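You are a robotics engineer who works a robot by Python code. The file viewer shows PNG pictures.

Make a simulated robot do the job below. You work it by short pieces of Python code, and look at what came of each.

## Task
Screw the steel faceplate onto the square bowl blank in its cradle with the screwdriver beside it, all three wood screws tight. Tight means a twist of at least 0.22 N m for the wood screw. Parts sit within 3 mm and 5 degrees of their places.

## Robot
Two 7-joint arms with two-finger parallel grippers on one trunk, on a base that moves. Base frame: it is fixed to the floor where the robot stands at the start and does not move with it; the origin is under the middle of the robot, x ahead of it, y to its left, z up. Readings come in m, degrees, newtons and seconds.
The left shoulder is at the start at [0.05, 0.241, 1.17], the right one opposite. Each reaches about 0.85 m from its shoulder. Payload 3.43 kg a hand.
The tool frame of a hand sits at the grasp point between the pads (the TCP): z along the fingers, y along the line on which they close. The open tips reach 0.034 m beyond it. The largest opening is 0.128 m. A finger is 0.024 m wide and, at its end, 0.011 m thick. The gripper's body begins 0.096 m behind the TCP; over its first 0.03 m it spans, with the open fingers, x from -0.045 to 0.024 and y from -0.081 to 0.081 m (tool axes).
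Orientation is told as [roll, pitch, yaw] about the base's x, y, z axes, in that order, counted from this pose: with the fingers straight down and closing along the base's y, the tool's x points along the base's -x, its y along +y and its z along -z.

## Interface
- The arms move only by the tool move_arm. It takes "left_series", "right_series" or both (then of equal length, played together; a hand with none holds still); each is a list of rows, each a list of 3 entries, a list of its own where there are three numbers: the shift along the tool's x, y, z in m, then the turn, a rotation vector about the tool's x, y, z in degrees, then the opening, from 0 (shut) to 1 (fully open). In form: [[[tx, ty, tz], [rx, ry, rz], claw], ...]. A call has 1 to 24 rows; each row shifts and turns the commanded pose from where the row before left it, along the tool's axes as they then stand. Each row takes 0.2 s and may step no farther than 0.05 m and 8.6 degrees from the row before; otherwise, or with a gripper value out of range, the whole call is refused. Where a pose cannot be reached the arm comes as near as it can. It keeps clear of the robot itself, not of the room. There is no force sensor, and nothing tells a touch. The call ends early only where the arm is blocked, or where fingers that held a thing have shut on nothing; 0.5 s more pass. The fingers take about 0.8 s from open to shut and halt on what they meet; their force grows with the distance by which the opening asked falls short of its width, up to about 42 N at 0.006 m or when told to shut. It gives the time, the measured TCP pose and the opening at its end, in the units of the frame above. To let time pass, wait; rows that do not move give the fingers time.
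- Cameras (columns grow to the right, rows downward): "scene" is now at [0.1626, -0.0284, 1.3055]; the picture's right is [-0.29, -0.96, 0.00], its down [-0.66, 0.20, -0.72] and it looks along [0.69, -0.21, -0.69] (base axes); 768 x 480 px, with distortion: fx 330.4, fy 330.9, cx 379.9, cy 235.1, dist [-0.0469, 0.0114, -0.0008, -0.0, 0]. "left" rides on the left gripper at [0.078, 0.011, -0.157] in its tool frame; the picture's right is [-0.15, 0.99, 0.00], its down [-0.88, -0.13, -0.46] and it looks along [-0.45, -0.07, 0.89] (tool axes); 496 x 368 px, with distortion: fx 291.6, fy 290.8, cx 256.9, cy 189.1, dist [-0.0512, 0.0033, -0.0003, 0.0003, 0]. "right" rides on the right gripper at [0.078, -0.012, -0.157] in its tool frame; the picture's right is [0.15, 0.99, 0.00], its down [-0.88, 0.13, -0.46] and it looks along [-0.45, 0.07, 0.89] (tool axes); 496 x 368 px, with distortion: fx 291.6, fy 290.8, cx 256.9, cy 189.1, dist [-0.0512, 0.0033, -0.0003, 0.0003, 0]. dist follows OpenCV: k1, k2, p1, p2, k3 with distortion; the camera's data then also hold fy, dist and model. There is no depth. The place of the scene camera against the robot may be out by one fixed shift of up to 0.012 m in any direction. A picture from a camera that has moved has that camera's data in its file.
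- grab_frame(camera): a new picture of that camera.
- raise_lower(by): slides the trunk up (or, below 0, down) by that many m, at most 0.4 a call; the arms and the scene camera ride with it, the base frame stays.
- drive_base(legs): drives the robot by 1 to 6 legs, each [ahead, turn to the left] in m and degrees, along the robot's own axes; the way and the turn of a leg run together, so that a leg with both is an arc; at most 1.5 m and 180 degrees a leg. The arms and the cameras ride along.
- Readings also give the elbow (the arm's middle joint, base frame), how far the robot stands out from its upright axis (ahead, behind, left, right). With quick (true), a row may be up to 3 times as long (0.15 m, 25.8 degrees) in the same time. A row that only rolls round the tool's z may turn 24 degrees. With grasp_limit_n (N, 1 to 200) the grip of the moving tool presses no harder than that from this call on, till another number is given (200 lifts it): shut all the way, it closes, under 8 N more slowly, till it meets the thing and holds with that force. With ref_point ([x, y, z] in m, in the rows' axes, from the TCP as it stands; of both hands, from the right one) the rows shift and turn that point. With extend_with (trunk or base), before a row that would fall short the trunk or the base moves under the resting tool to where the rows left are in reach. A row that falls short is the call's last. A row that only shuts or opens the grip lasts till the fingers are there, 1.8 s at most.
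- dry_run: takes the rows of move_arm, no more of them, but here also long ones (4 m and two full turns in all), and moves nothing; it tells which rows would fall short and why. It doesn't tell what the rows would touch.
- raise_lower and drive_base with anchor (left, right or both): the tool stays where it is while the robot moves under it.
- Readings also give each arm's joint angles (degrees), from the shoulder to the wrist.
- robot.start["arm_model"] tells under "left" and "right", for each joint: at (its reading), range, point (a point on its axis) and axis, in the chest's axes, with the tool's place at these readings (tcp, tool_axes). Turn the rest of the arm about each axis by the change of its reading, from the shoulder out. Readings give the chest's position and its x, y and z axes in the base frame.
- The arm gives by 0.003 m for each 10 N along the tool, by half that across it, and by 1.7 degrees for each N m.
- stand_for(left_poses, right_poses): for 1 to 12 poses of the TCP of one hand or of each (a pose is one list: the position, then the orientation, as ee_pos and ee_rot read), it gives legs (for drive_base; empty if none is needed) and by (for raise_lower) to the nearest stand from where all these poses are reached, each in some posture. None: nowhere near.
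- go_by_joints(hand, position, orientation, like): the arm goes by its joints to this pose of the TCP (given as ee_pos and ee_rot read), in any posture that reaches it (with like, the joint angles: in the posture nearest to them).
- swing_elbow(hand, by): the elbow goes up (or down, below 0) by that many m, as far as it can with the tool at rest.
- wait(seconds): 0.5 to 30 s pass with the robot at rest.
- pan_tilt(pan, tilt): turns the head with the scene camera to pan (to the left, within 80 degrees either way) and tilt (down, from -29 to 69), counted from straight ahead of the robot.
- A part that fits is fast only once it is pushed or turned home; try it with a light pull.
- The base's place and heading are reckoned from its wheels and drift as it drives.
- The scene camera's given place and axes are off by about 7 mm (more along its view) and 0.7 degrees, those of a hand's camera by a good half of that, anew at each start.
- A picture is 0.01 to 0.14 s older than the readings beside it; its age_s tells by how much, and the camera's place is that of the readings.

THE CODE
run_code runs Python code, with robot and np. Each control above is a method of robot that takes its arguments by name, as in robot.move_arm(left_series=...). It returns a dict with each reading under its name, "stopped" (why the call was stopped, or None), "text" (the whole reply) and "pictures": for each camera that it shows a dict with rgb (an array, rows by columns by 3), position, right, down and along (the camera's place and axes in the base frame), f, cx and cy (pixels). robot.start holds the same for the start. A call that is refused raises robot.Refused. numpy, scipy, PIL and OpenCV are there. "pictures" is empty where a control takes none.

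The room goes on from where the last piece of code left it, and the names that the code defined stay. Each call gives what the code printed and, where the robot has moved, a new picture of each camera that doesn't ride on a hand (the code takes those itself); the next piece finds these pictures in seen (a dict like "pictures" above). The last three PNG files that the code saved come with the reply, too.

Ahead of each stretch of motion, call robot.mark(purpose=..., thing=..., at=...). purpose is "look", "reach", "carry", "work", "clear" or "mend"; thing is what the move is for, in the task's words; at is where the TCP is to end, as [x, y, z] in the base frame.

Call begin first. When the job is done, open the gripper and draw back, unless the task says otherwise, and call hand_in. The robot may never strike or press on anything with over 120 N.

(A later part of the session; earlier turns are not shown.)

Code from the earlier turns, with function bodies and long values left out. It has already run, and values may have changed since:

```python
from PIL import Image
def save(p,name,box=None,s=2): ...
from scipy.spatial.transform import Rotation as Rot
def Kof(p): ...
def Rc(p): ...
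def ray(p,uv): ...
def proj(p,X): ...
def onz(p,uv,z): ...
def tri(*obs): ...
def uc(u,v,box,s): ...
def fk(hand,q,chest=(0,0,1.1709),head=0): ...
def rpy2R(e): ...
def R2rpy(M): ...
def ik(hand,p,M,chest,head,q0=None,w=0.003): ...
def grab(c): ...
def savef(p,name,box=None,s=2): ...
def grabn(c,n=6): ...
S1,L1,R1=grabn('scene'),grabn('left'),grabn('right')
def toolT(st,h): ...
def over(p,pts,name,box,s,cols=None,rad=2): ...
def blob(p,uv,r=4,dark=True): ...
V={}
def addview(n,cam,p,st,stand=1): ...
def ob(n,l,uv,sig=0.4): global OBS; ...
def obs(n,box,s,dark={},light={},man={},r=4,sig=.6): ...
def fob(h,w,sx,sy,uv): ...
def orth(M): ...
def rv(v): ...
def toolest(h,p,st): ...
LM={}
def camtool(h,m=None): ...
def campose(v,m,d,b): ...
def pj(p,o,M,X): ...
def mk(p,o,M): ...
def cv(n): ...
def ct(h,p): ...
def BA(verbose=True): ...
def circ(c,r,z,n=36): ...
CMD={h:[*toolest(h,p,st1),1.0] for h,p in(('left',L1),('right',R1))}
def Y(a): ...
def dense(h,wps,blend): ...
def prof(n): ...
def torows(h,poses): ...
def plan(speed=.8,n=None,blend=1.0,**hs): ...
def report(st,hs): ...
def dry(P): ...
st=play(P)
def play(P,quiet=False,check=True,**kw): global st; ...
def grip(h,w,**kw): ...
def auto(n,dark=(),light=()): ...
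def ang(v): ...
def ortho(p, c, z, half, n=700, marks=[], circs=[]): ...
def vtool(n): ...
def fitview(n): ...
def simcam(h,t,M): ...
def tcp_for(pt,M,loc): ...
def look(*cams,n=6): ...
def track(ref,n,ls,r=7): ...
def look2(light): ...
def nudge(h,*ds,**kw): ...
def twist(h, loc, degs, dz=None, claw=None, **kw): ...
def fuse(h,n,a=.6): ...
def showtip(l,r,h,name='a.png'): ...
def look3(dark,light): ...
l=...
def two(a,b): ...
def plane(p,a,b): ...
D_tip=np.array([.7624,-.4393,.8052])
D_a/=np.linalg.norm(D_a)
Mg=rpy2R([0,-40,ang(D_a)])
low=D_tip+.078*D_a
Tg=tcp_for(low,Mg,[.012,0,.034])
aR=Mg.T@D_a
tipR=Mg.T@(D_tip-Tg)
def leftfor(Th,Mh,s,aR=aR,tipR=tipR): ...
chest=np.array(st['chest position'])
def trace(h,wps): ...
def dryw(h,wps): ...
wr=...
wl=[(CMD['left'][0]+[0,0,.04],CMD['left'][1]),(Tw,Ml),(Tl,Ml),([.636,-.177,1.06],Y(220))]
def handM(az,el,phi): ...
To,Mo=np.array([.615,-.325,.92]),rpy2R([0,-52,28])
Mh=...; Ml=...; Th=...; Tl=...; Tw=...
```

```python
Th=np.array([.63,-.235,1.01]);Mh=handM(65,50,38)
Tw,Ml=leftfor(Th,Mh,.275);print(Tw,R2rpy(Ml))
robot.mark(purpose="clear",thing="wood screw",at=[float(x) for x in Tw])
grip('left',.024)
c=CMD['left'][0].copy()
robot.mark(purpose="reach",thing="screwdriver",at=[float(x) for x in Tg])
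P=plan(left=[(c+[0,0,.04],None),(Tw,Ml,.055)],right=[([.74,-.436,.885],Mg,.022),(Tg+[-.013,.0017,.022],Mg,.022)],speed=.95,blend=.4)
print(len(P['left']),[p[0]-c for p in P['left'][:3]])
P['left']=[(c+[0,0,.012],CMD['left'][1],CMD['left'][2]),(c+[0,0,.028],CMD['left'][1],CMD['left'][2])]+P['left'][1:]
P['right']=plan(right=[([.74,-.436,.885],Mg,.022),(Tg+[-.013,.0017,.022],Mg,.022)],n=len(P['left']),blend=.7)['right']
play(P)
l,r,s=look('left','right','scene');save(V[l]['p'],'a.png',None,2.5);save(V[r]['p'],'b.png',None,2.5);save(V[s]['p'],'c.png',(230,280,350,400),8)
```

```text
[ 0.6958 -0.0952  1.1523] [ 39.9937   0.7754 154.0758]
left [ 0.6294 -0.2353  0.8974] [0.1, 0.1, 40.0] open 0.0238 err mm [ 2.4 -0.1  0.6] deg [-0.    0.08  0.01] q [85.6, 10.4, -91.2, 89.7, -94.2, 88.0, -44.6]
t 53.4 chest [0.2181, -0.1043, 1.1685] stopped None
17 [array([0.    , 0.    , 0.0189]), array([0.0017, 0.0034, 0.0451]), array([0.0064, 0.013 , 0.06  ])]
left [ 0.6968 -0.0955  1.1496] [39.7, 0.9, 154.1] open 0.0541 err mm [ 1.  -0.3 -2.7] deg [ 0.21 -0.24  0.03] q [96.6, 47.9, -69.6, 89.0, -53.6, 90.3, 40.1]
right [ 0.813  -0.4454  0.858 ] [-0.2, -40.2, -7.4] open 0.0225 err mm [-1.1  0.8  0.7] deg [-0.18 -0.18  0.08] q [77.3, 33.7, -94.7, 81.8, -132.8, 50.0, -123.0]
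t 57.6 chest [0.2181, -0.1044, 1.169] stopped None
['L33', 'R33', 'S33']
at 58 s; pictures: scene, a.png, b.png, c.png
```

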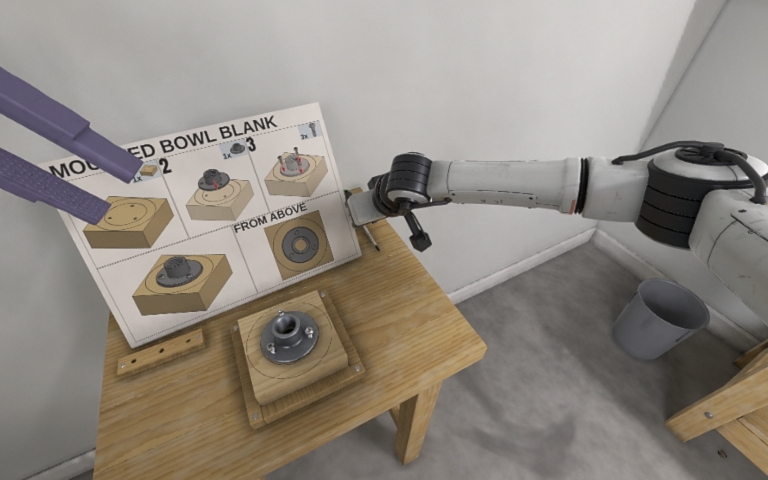

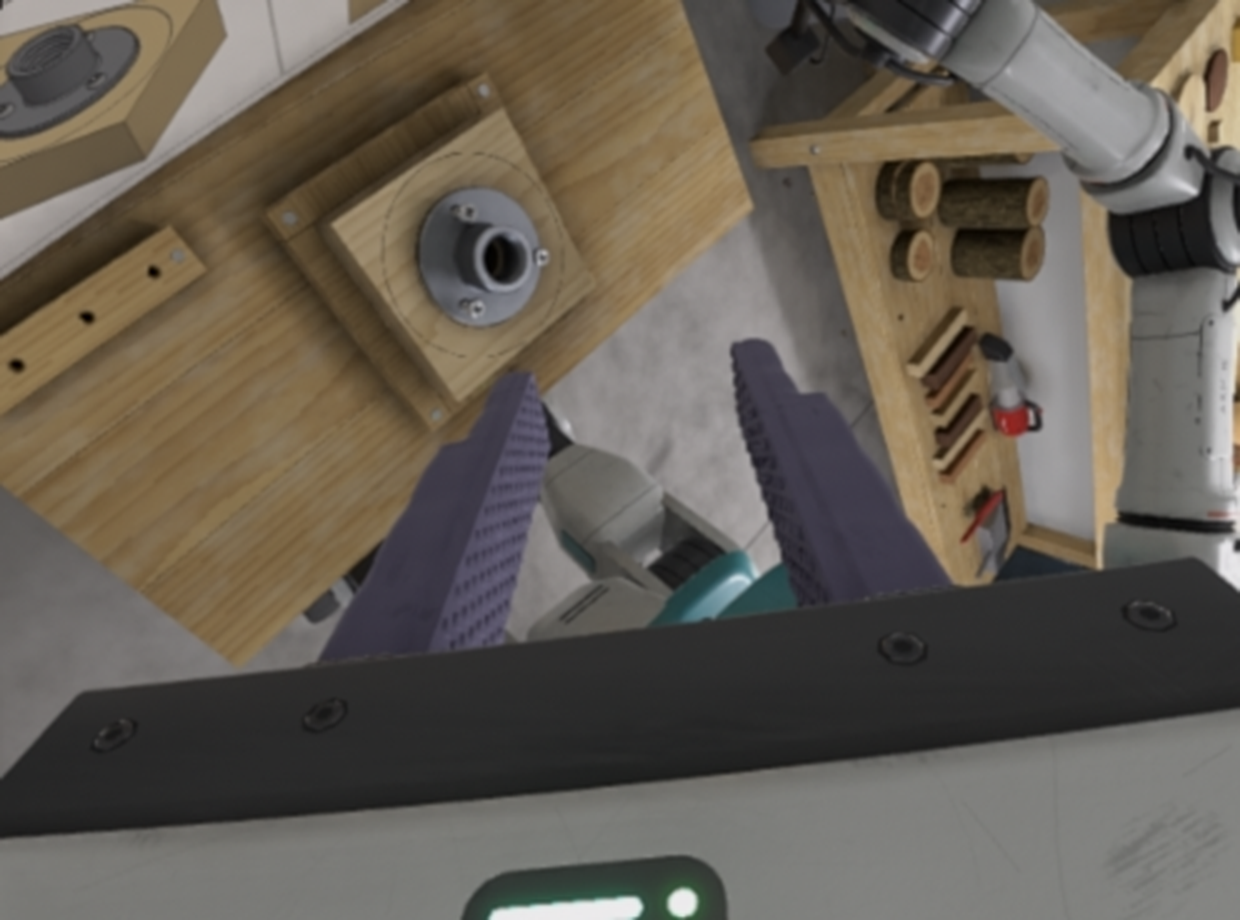

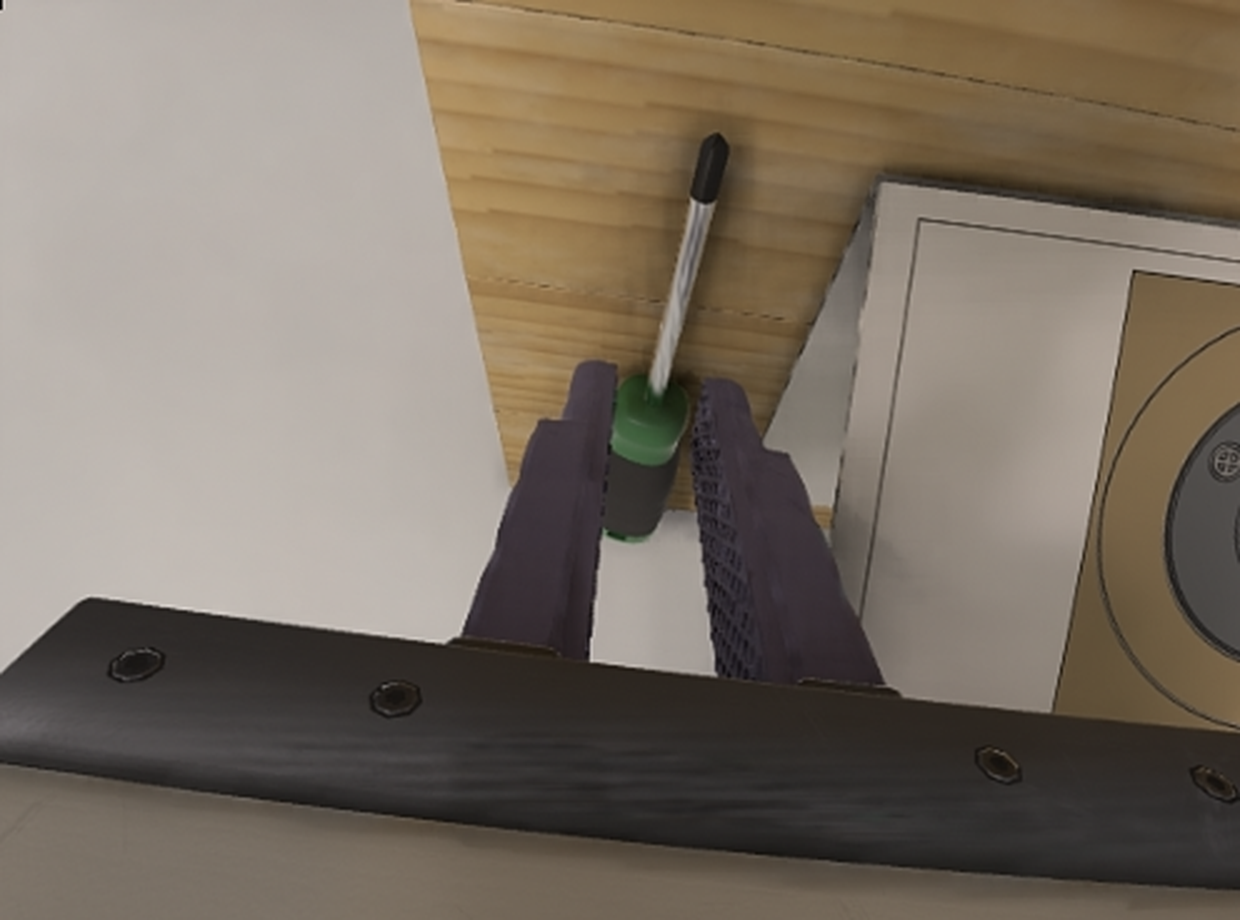

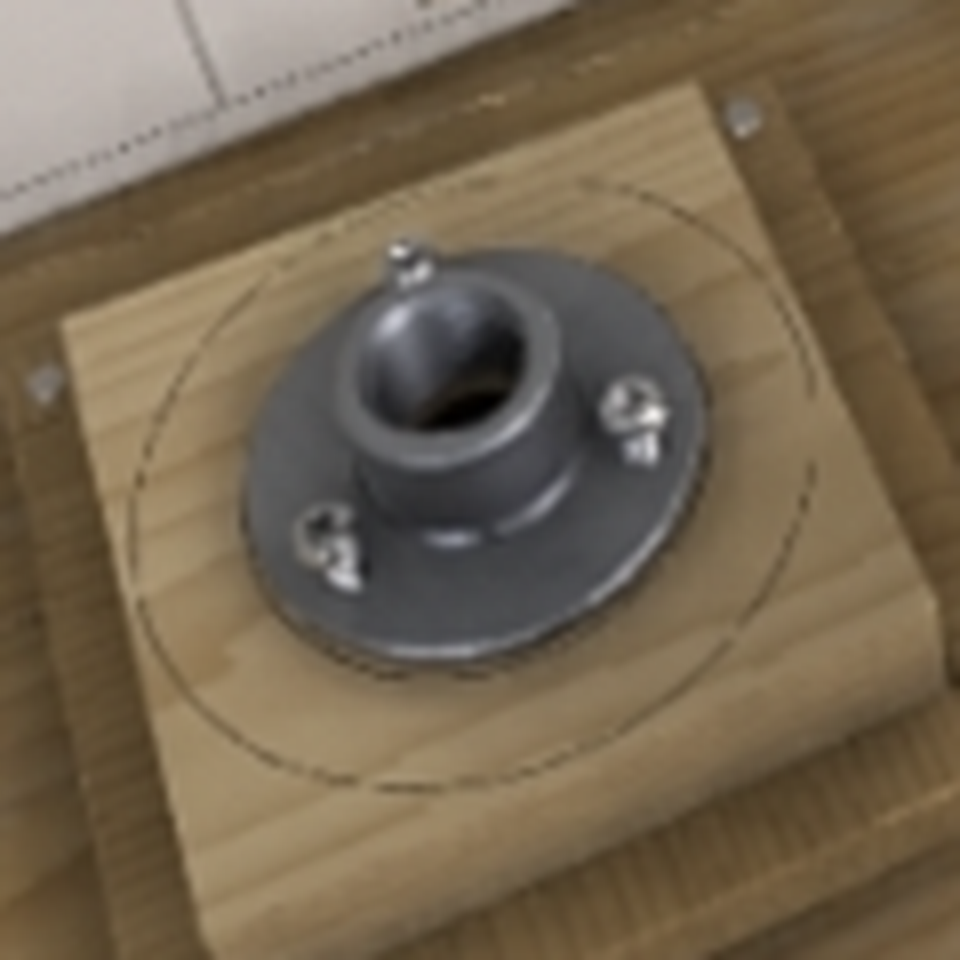

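```python
obs(r,(0,0),2.5,man=dict(tip=(718,133),cBR=(879,181)));fitview(r)
auto(l,[],['nFL','nBL','nBR','n1']);fitview(l);auto(s,[],['nFL','nFR','nBL','nBR','n1']);fitview(s)
t,M=vtool(r);print(t,CMD['right'][0])
pts=[D_tip+k*D_a for k in(0,.016,.04,.06,.08,.1)]+[t+M@[x,sg*.0122,.034] for x in(-.012,.012) for sg in(-1,1)]
over(cv(r),pts,'a.png',(220,40,330,230),7)
save(V[r]['p'],'b.png',(265,45,305,90),20)
for k,a,b in(('A',(477,309),(325,532)),('B',(543,257),(632,404)),('C',(468,212),(407,264))):
    print(k,tri((cv(l),uc(*a,(0,0),2.5)),(cv(s),uc(*b,(230,280),8))),LM[k])
```

```text
R33 d [ 0.04 -1.    0.19] res 1.93 tool [ 0.8128 -0.4469  0.8582]
L33 nFL [-1.4 -0.2]; L33 nBL [-1.4 -0.5]; L33 nBR [-1.1 -0.3]; L33 n1 [-1.2 -0.5]; 
L33 d [-0.76 -0.43  0.31] res 1.15 tool [ 0.6958 -0.0953  1.1502]
S33 nFL [-0.5  0.1]; S33 nFR [-0.2  0.2]; S33 nBL [-0.2 -0.1]; S33 nBR [-0.   0.2]; S33 n1 [-0.3 -0.4]; 
S33 d [-0.01 -0.13 -0.06] res 0.79 tool 
[ 0.8128 -0.4469  0.8582] [ 0.8141 -0.4462  0.8573]
A (array([ 0.6366, -0.1771,  0.8716]), [0.0004, 0.0004]) [ 0.6364 -0.1774  0.8507]
B (array([ 0.6303, -0.2327,  0.8722]), [0.0003, 0.0003]) [ 0.6303 -0.2326  0.8506]
C (array([ 0.6816, -0.2098,  0.8708]), [0.0001, 0.0001]) [ 0.6805 -0.2105  0.8506]
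at 58 s; pictures: a.png, b.png
```

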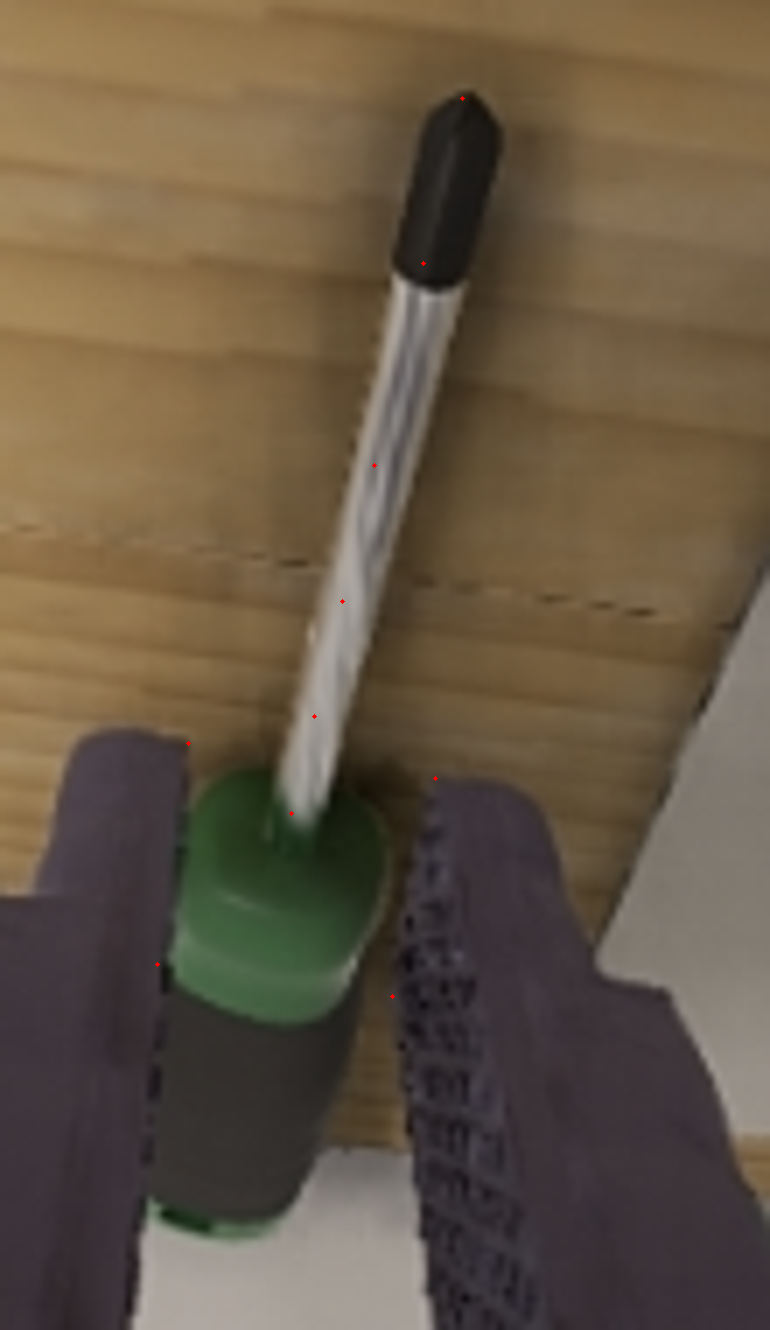

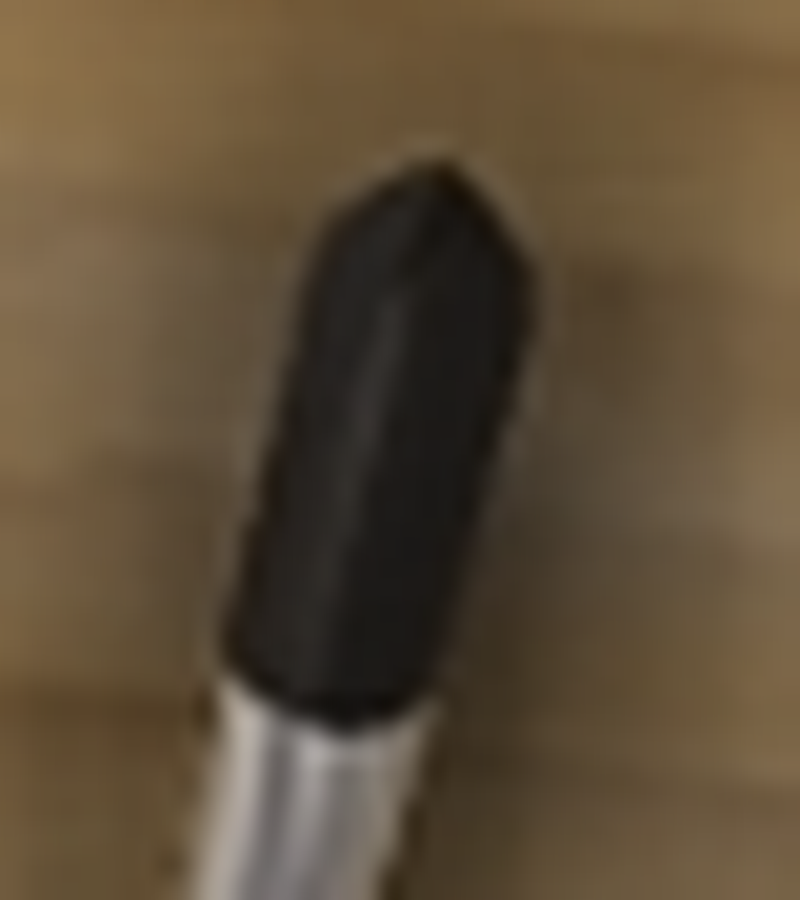

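```python
fuse('right',r,.7);fuse('left',l,.6)
Mg2=rv([0,0,np.radians(.4)])@Mg;Tg2=Tg+[0.001,.0008,0]
play(plan(right=[(Tg2,Mg2,.02)],speed=.2,blend=0))
r,=look('right');save(V[r]['p'],'b.png',None,2.5);t,M=vtool(r);print(t,t+M@[.012,0,.034])
over(cv(r),[D_tip+k*D_a for k in(0,.016,.04,.06,.08,.1)]+[t+M@[x,sg*.011,.034] for x in(-.012,.012) for sg in(-1,1)],'a.png',(220,40,330,230),6);
```

```text
right [ 0.828  -0.4453  0.8349] [-0.3, -40.2, -7.4] open 0.0193 err mm [-0.1  1.8 -0.4] deg [-0.25 -0.17 -0.39] q [75.4, 30.1, -95.2, 75.0, -132.8, 46.6, -124.5]
t 58.8 chest [0.2181, -0.1043, 1.169] stopped None
['R34']
[ 0.8284 -0.4455  0.8353] [ 0.841  -0.4473  0.8016]
at 59 s; pictures: scene, b.png, a.png
```

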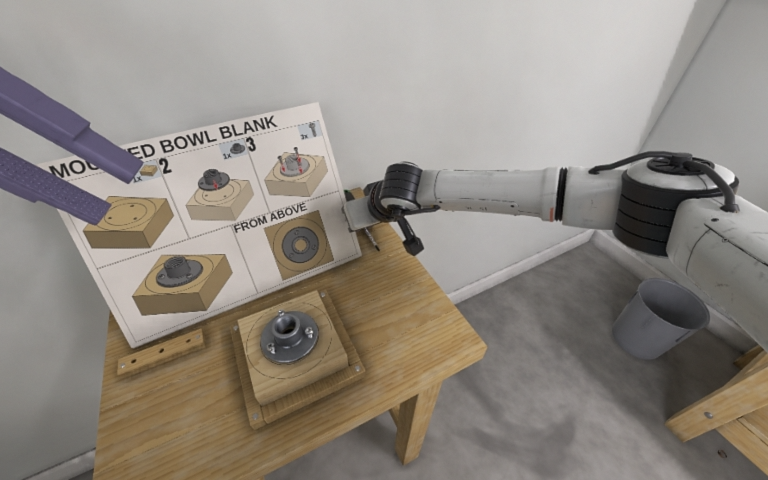

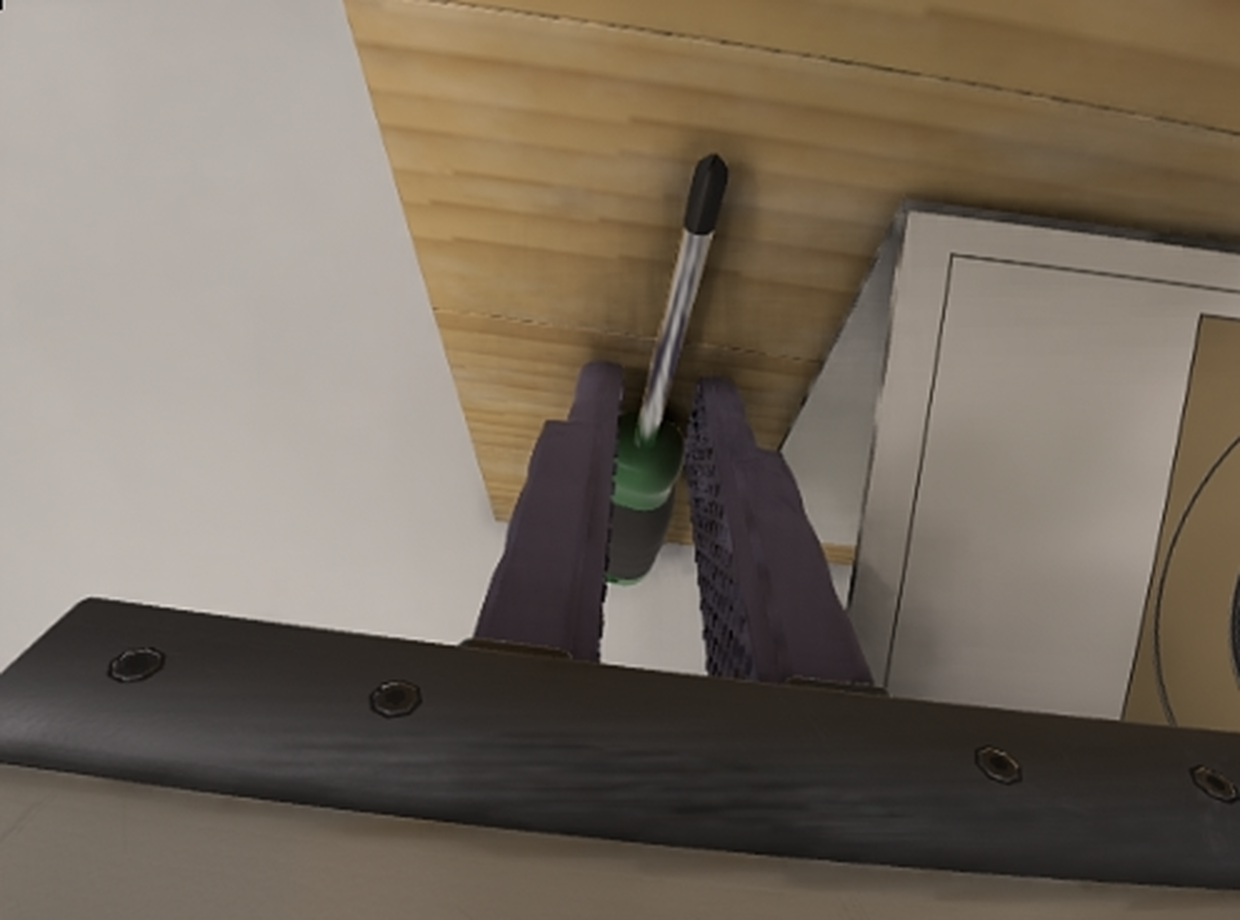

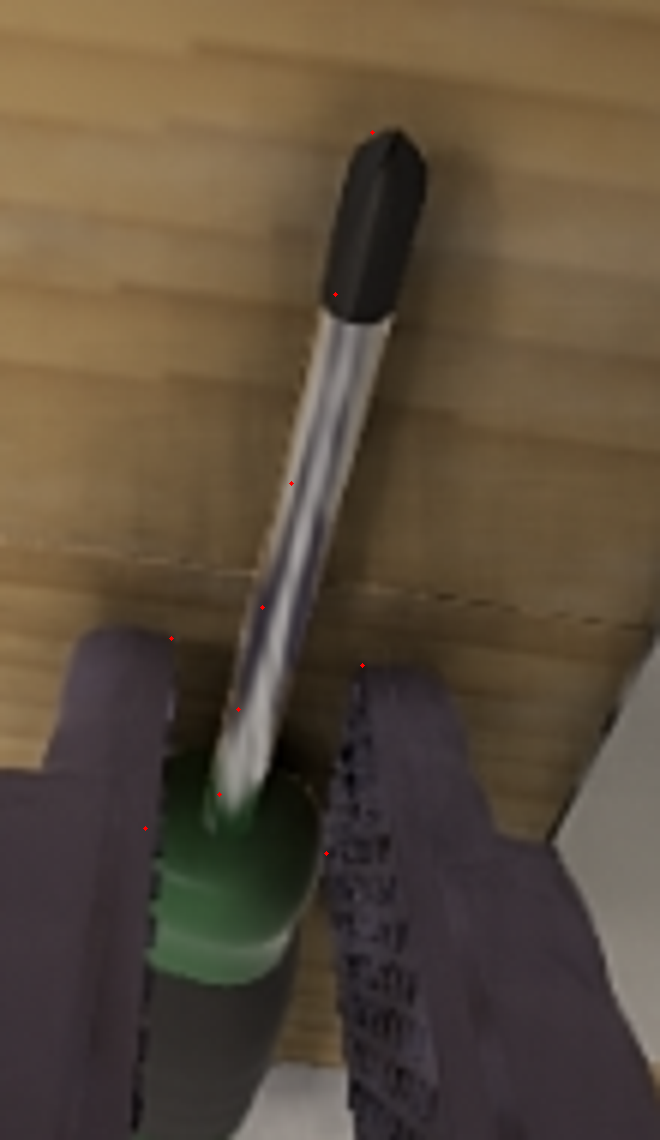

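```python
grip('right',0,grasp_limit_n=200)
r0,=look('right',n=3);PICK=[CMD['right'][0].copy(),CMD['right'][1].copy()];PICKm=vtool(r0)
robot.mark(purpose="carry",thing="screwdriver",at=[float(x) for x in Th])
play(plan(right=[(PICK[0]+[-.012,.0016,.03],None)],speed=.3,blend=0))
r,=look('right',n=3)
Image.fromarray(np.hstack([over(cv(n),[],None,(220,40,310,250),5) for n in(r0,r)])).save('a.png')
```

```text
right [ 0.8279 -0.4457  0.8348] [-0.2, -40.1, -6.8] open 0.0047 err mm [-0.2  1.4 -0.5] deg [-0.16 -0.08  0.28] q [75.4, 30.3, -95.2, 75.0, -132.3, 46.2, -125.2]
t 59.6 chest [0.2181, -0.1043, 1.169] stopped None
['R35']
right [ 0.8156 -0.4464  0.864 ] [-0.3, -40.1, -6.8] open 0.0047 err mm [-0.5 -0.9 -1.3] deg [-0.24 -0.07  0.21] q [78.1, 33.6, -94.5, 81.5, -131.4, 50.2, -124.4]
t 61.0 chest [0.2182, -0.1044, 1.169] stopped None
['R36']
at 61 s; pictures: scene, a.png
```

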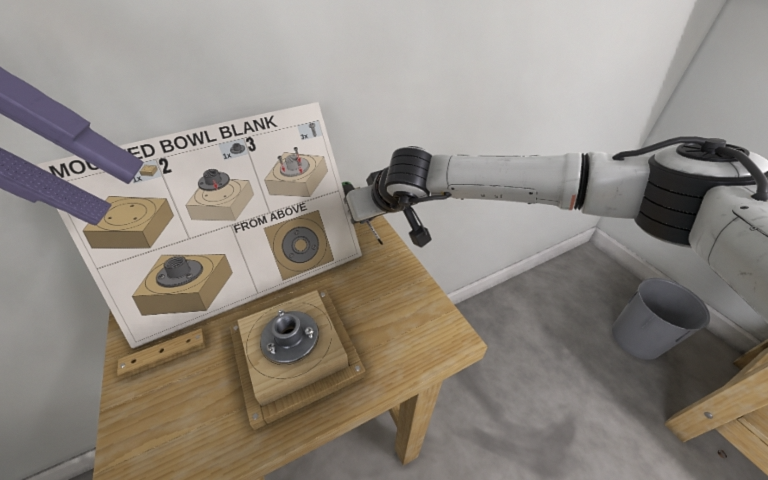

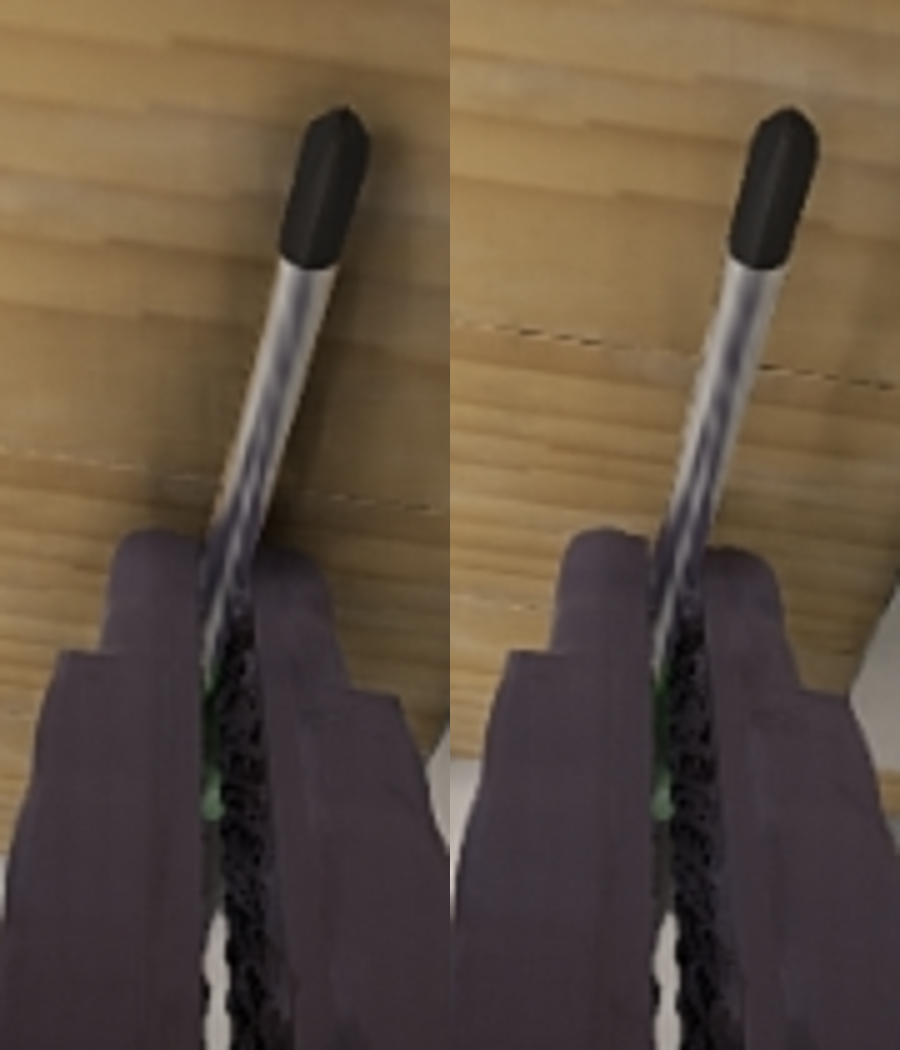

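```python
P=plan(right=[([.69,-.43,.95],Mg),(Th,Mh)],speed=.8,blend=1.2)
tl,Mlw=CMD['left'][:2]
for p,M,c in P['right']:
    tip=p+M@tipR;end=tip+.21*M@aR
    u=(end-[.7723,-.4033,.805])@[.998,-.06,0];dcard=-(u-.58*(end[2]-.805))*.866
    print(tip.round(3),end.round(3),'card',round(dcard,3),'in left',(Mlw.T@(end-tl)).round(3))
dry(P);
```

```text
[ 0.738 -0.436  0.844] [ 0.946 -0.462  0.854] card -0.129 in left [ 0.381 -0.025  0.374]
[ 0.713 -0.432  0.861] [ 0.921 -0.459  0.871] card -0.098 in left [ 0.357 -0.007  0.366]
[ 0.68  -0.428  0.883] [ 0.888 -0.455  0.893] card -0.059 in left [0.327 0.016 0.355]
[ 0.651 -0.423  0.903] [ 0.859 -0.45   0.913] card -0.023 in left [0.298 0.035 0.345]
[ 0.631 -0.415  0.916] [ 0.839 -0.437  0.93 ] card 0.003 in left [0.275 0.044 0.33 ]
[ 0.621 -0.407  0.921] [ 0.83  -0.41   0.947] card 0.022 in left [0.255 0.04  0.303]
[ 0.619 -0.397  0.922] [ 0.824 -0.381  0.962] card 0.035 in left [0.237 0.031 0.277]
[ 0.617 -0.385  0.923] [ 0.817 -0.352  0.976] card 0.05 in left [0.219 0.022 0.251]
[ 0.616 -0.373  0.924] [ 0.808 -0.323  0.991] card 0.066 in left [0.198 0.015 0.225]
[ 0.615 -0.361  0.925] [ 0.798 -0.296  1.006] card 0.084 in left [0.177 0.009 0.201]
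[ 0.615 -0.348  0.927] [ 0.785 -0.269  1.02 ] card 0.104 in left [0.154 0.005 0.177]
[ 0.615 -0.335  0.928] [ 0.771 -0.243  1.035] card 0.125 in left [0.131 0.001 0.155]
[ 0.616 -0.321  0.93 ] [ 0.756 -0.219  1.049] card 0.146 in left [ 0.107 -0.001  0.134]
[ 0.617 -0.306  0.932] [ 0.739 -0.196  1.063] card 0.169 in left [ 0.082 -0.002  0.115]
[ 0.618 -0.291  0.935] [ 0.721 -0.175  1.076] card 0.192 in left [ 0.056 -0.002  0.097]
[ 0.619 -0.275  0.938] [ 0.702 -0.155  1.089] card 0.216 in left [ 0.031 -0.001  0.081]
[ 0.621 -0.262  0.94 ] [ 0.686 -0.14   1.098] card 0.235 in left [0.01  0.    0.069]
[ 0.621 -0.255  0.942] [ 0.678 -0.133  1.103] card 0.245 in left [-0.     0.001  0.064]
every row is in reach
at 61 s; pictures: scene
```

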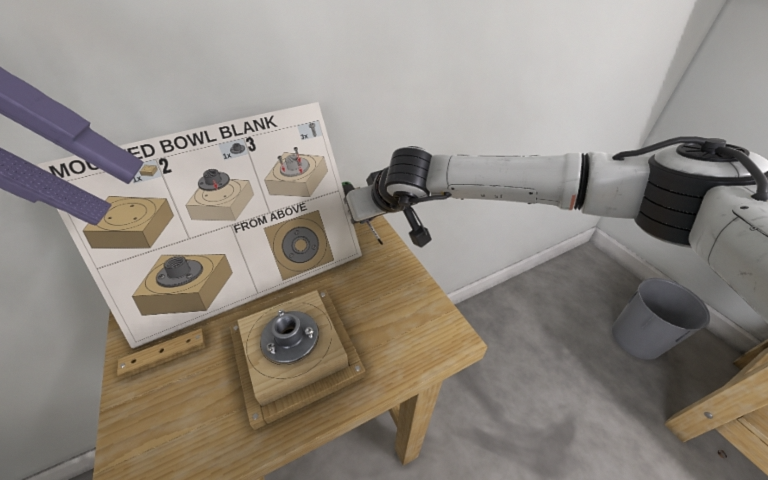

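```python
VIA=[.672,-.44,.975]
P=plan(right=[(VIA,Mg),(Th,Mh)],speed=.8,blend=1.2)
play(P)
l,r,s=look('left','right','scene');save(V[l]['p'],'a.png',None,2.5);save(V[r]['p'],'b.png',None,2)
```

```text
right [ 0.6311 -0.2357  1.0078] [-11.6, -87.2, 75.3] open 0.0047 err mm [ 1.1 -0.7 -2.2] deg [ 0.08  0.2  -0.36] q [84.8, 53.3, -112.9, 112.6, -144.5, -26.3, -144.1]
t 65.3 chest [0.217, -0.1035, 1.1692] stopped None
['L37', 'R37', 'S37']
at 65 s; pictures: scene, a.png, b.png
```

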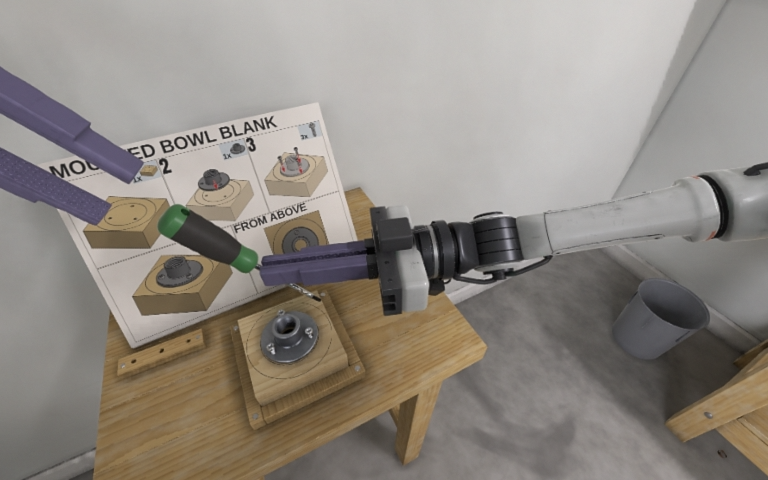

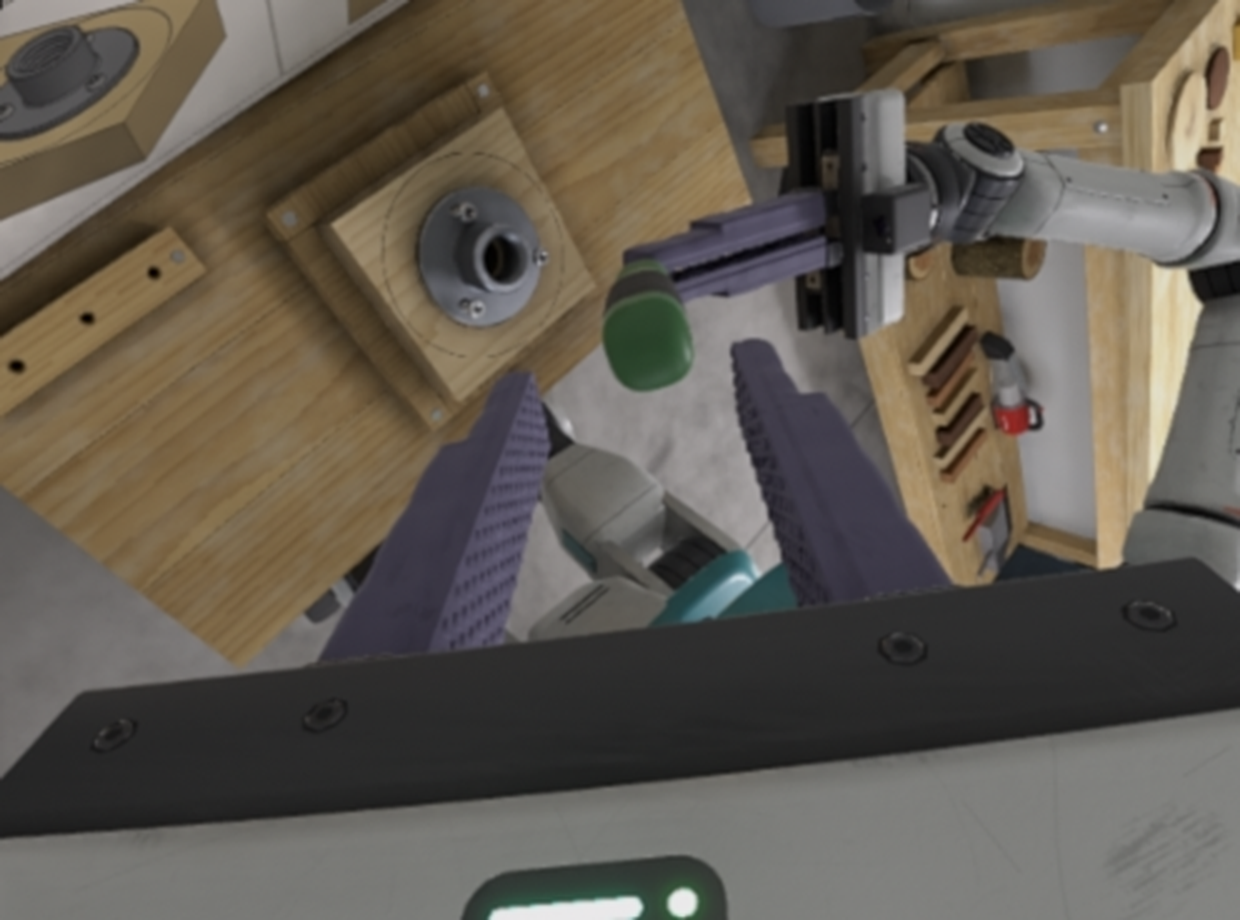

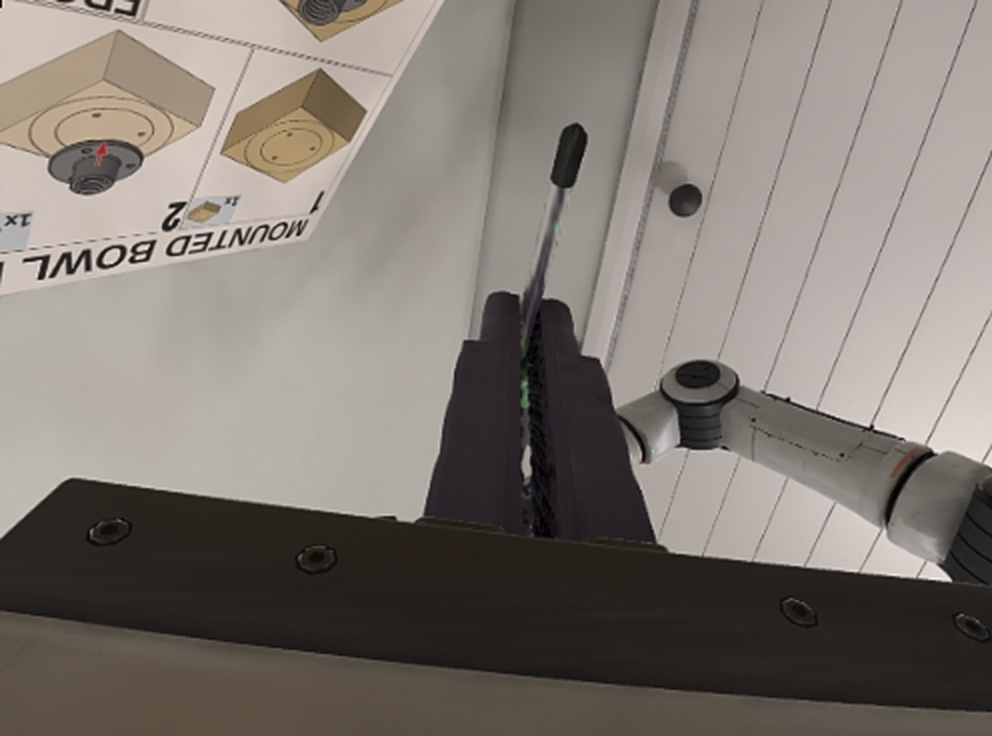

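```python
auto(l,[],['nFL','nBL','nBR','n1']);fitview(l);auto(s,[],['nFL','nFR','nBL','n1']);fitview(s)
t,M=vtool(r);tp=t+M@tipR;a=M@aR
pts=[tp+k*a for k in(0,.016,.05,.1,.127,.16,.19,.205)]+[t+M@[x,y,.034] for x in(-.012,.012) for y in(-.0033,.0033)]
tl,Ml_=vtool(l);pts+=[tl+Ml_@[x,y,.034] for x in(-.012,.012) for y in(-.028,.028)]
over(cv(s),pts,'a.png',(90,160,340,320),6)
over(cv(l),pts+[tl+Ml_@[0,0,z] for z in(.07,.12,.17)],'b.png',(205,70,315,180),10,[(255,0,0)]*len(pts)+[(255,255,0)]*3)
over(cv(r),pts,'c.png',(220,40,310,250),5);
```

```text
L37 nFL [-1.5 -0.2]; L37 nBL [-1.5 -0.4]; L37 nBR [-1.3 -0.2]; L37 n1 [-1.3 -0.4]; 
L37 d [-0.76 -0.58  0.37] res 1.23 tool [ 0.6959 -0.0957  1.1502]
S37 nFL [-0.4 -0.1]; S37 nFR [-0.2 -0.2]; S37 nBL [-0.1 -0. ]; S37 n1 [-0.1 -0.5]; 
S37 d [-0.13 -0.08 -0.08] res 0.57 tool
at 65 s; pictures: a.png, b.png, c.png
```

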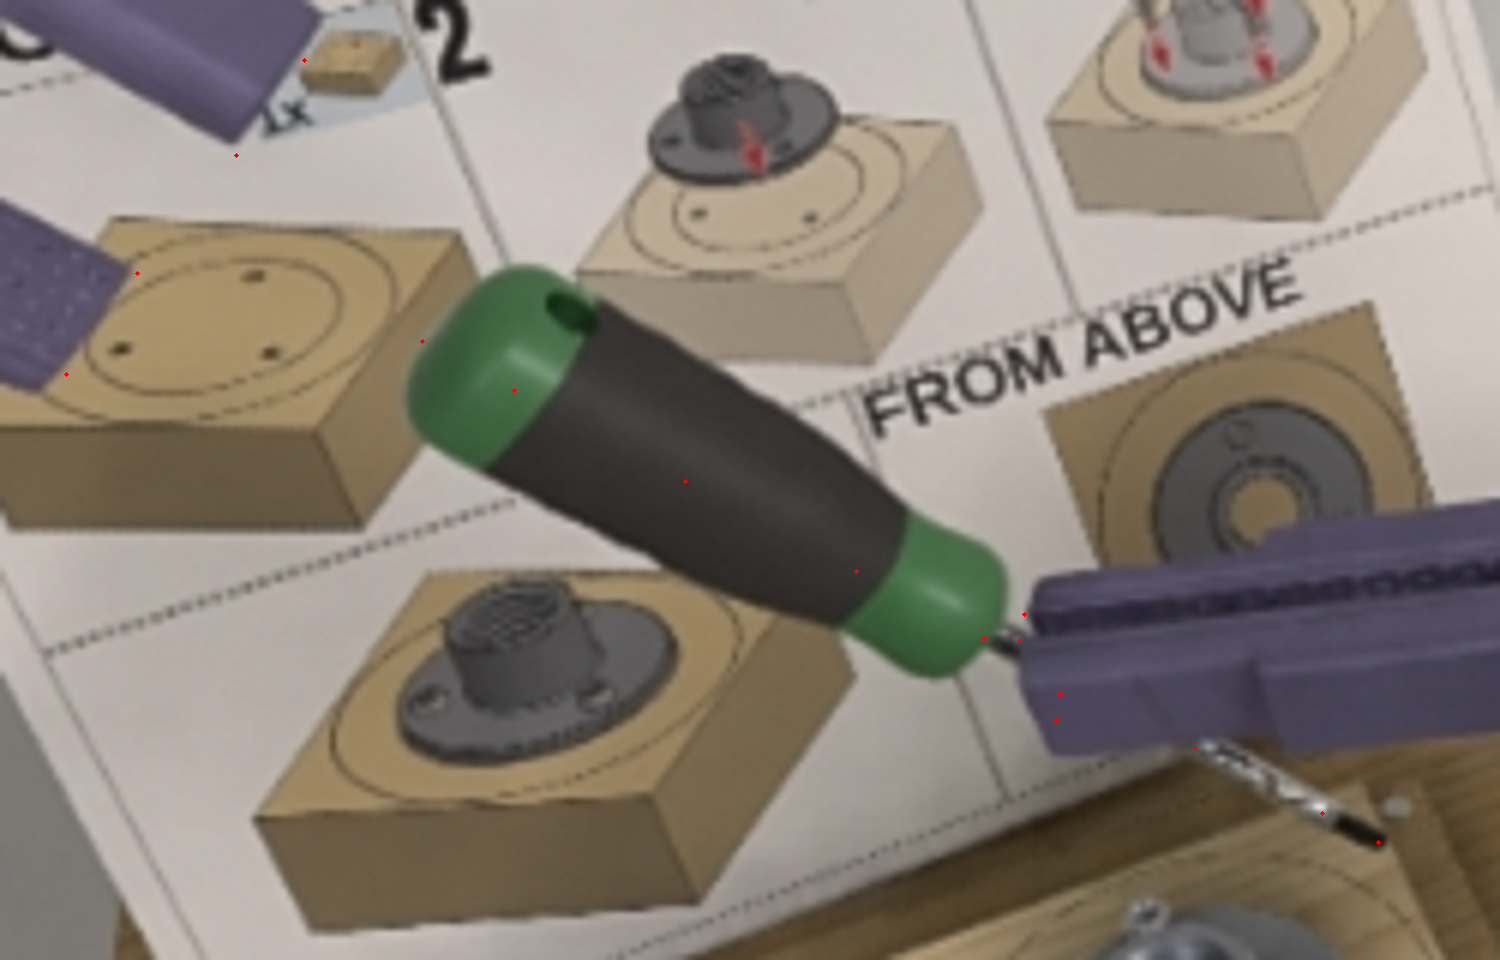

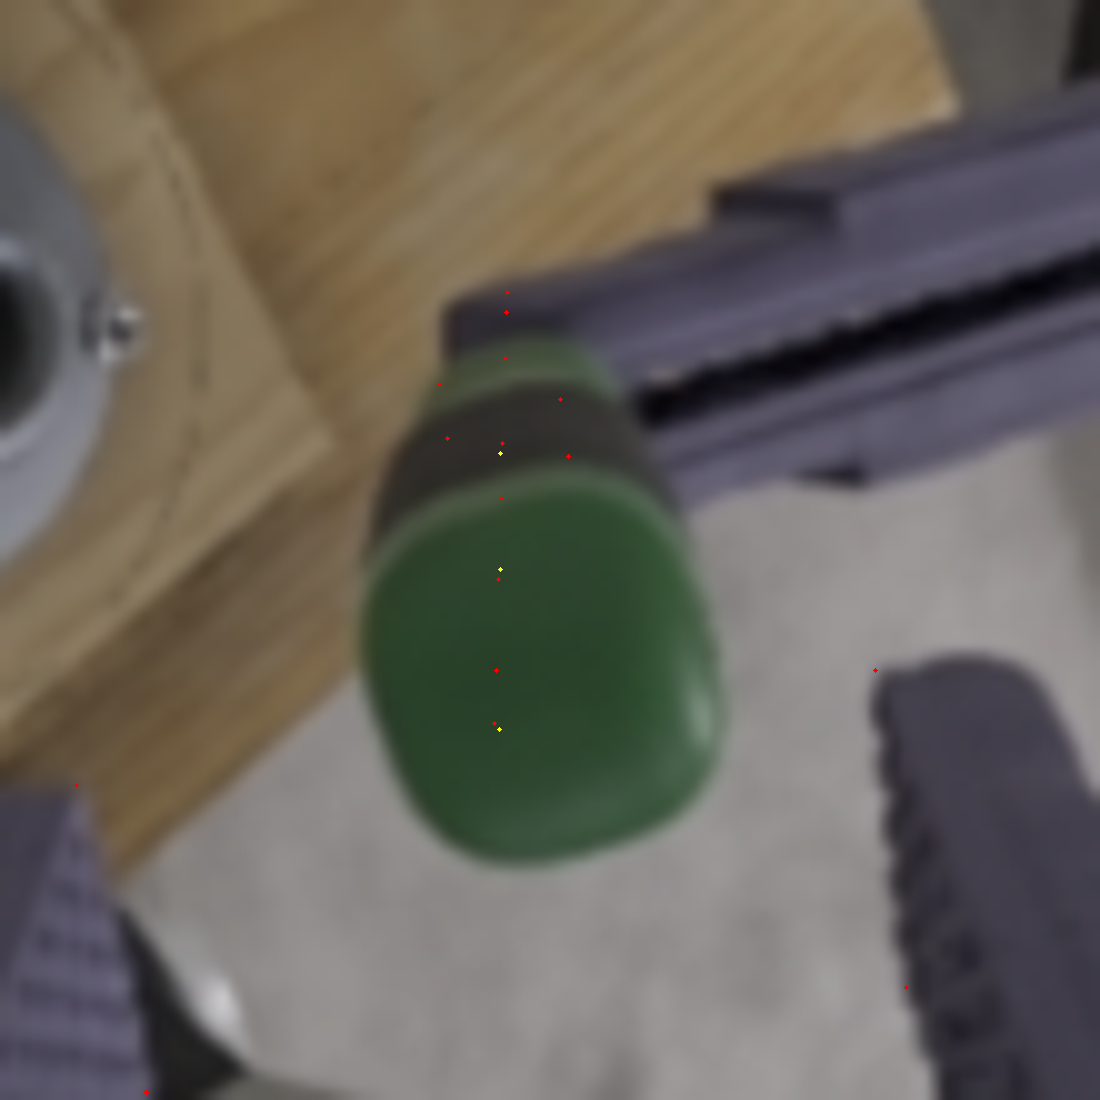

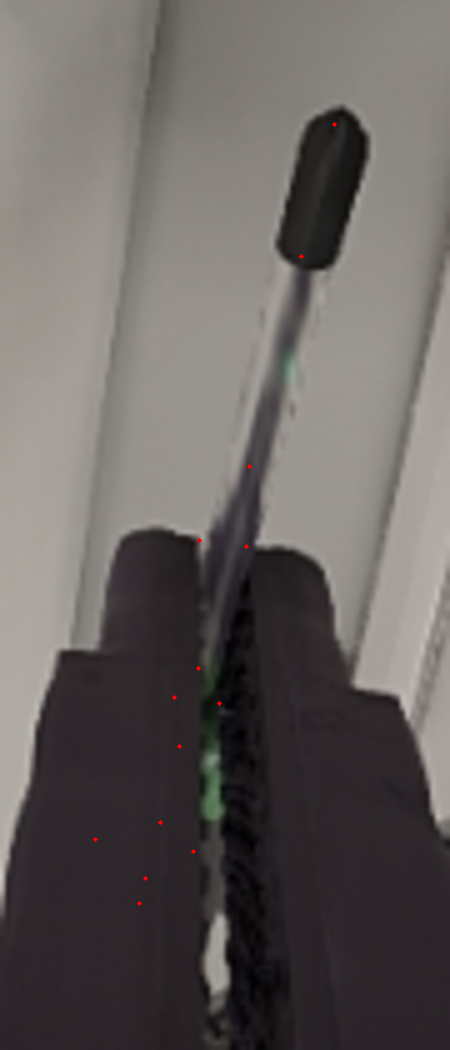

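```python
def onplane(p,uv,n,d):
    o,v=ray(p,uv);return o+v*(d-n@o)/(n@v)
ns,ds=plane(cv(s),uc(543.5,387,(90,160),6),uc(1385,845,(90,160),6))
nl,dl=plane(cv(l),uc(544,680,(205,70),10),uc(521,420,(205,70),10))
ny=M[:,1]
for k in(0,.1,.2):
    X=np.linalg.solve(np.array([ns,nl,a]),[ds,dl,a@(tp+k*a)]);X2=np.linalg.solve(np.array([ny,nl,a]),[ny@t,dl,a@(tp+k*a)]);X3=np.linalg.solve(np.array([ny,ns,a]),[ny@t,ds,a@(tp+k*a)])
    print(k,[(Ml_.T@(x-tp-k*a)*1e3).round(1) for x in(X,X2,X3)])
tipR2=onplane(ct('right',R1),uc(342,107,(220,40),5),np.array([0,1.,0]),0);print(tipR,tipR2,Ml_.T@ns)
p0=tp+Ml_@[0,.0003,0];p1=tp+.2*a+Ml_@[0,.004,0]
tipR=M.T@(p0-t);aR=M.T@(p1-p0);aR/=np.linalg.norm(aR);print(tipR,aR)
fuse('left',l,.6)
Tl,Ml=leftfor(t,M,.16,aR,tipR);Tp,_=leftfor(t,M,.245,aR,tipR)
robot.mark(purpose="reach",thing="screwdriver",at=[float(x) for x in Tl])
play(plan(left=[(Tp,Ml),(Tl,Ml,.046)],speed=.5,blend=.3))
l,r,s=look('left','right','scene');save(V[l]['p'],'b.png',None,2.5)
tl,Ml_=vtool(l);t,M=vtool(r);tp=t+M@tipR;a=M@aR
print([Ml_.T@(tp+k*a-tl) for k in(0,.1,.2)])
pts=[tl+Ml_@[x,y,z] for x in(-.012,.012) for y in(-.024,.024) for z in(.034,0,-.04)]+[tl+Ml_@[0,0,z] for z in(-.045,-.03,0,.033,.06,.11,.16)]
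over(cv(s),pts,'a.png',(90,150,340,320),6);
```

```text
0 [array([-0.1,  0.4, -0. ]), array([-0. ,  0.4, -0. ]), array([-0. ,  0.3, -0. ])]
0.1 [array([-0.1,  2.3, -0. ]), array([-0. ,  2.3, -0. ]), array([-0. ,  2.2, -0. ])]
0.2 [array([-0.2,  4.3, -0. ]), array([-0. ,  4.3, -0. ]), array([-0. ,  4.1, -0. ])]
[ 0.0693  0.     -0.0189] [ 0.0709  0.     -0.023 ] [-0.7121 -0.702  -0.0141]
[ 0.0691 -0.     -0.0192] [-0.8069 -0.      0.5907]
left [ 0.6643 -0.1653  1.0649] [39.1, 0.4, 154.0] open 0.0457 err mm [-0.2 -0.9  0.6] deg [-0.05  0.27  0.24] q [89.9, 42.9, -75.5, 97.9, -61.0, 75.8, 44.9]
t 67.1 chest [0.2171, -0.1035, 1.169] stopped None
['L38', 'R38', 'S38']
[array([ 0.0006, -0.0012,  0.1591]), array([ 0.0006, -0.001 ,  0.0591]), array([ 0.0005, -0.0009, -0.0409])]
at 67 s; pictures: scene, b.png, a.png
```

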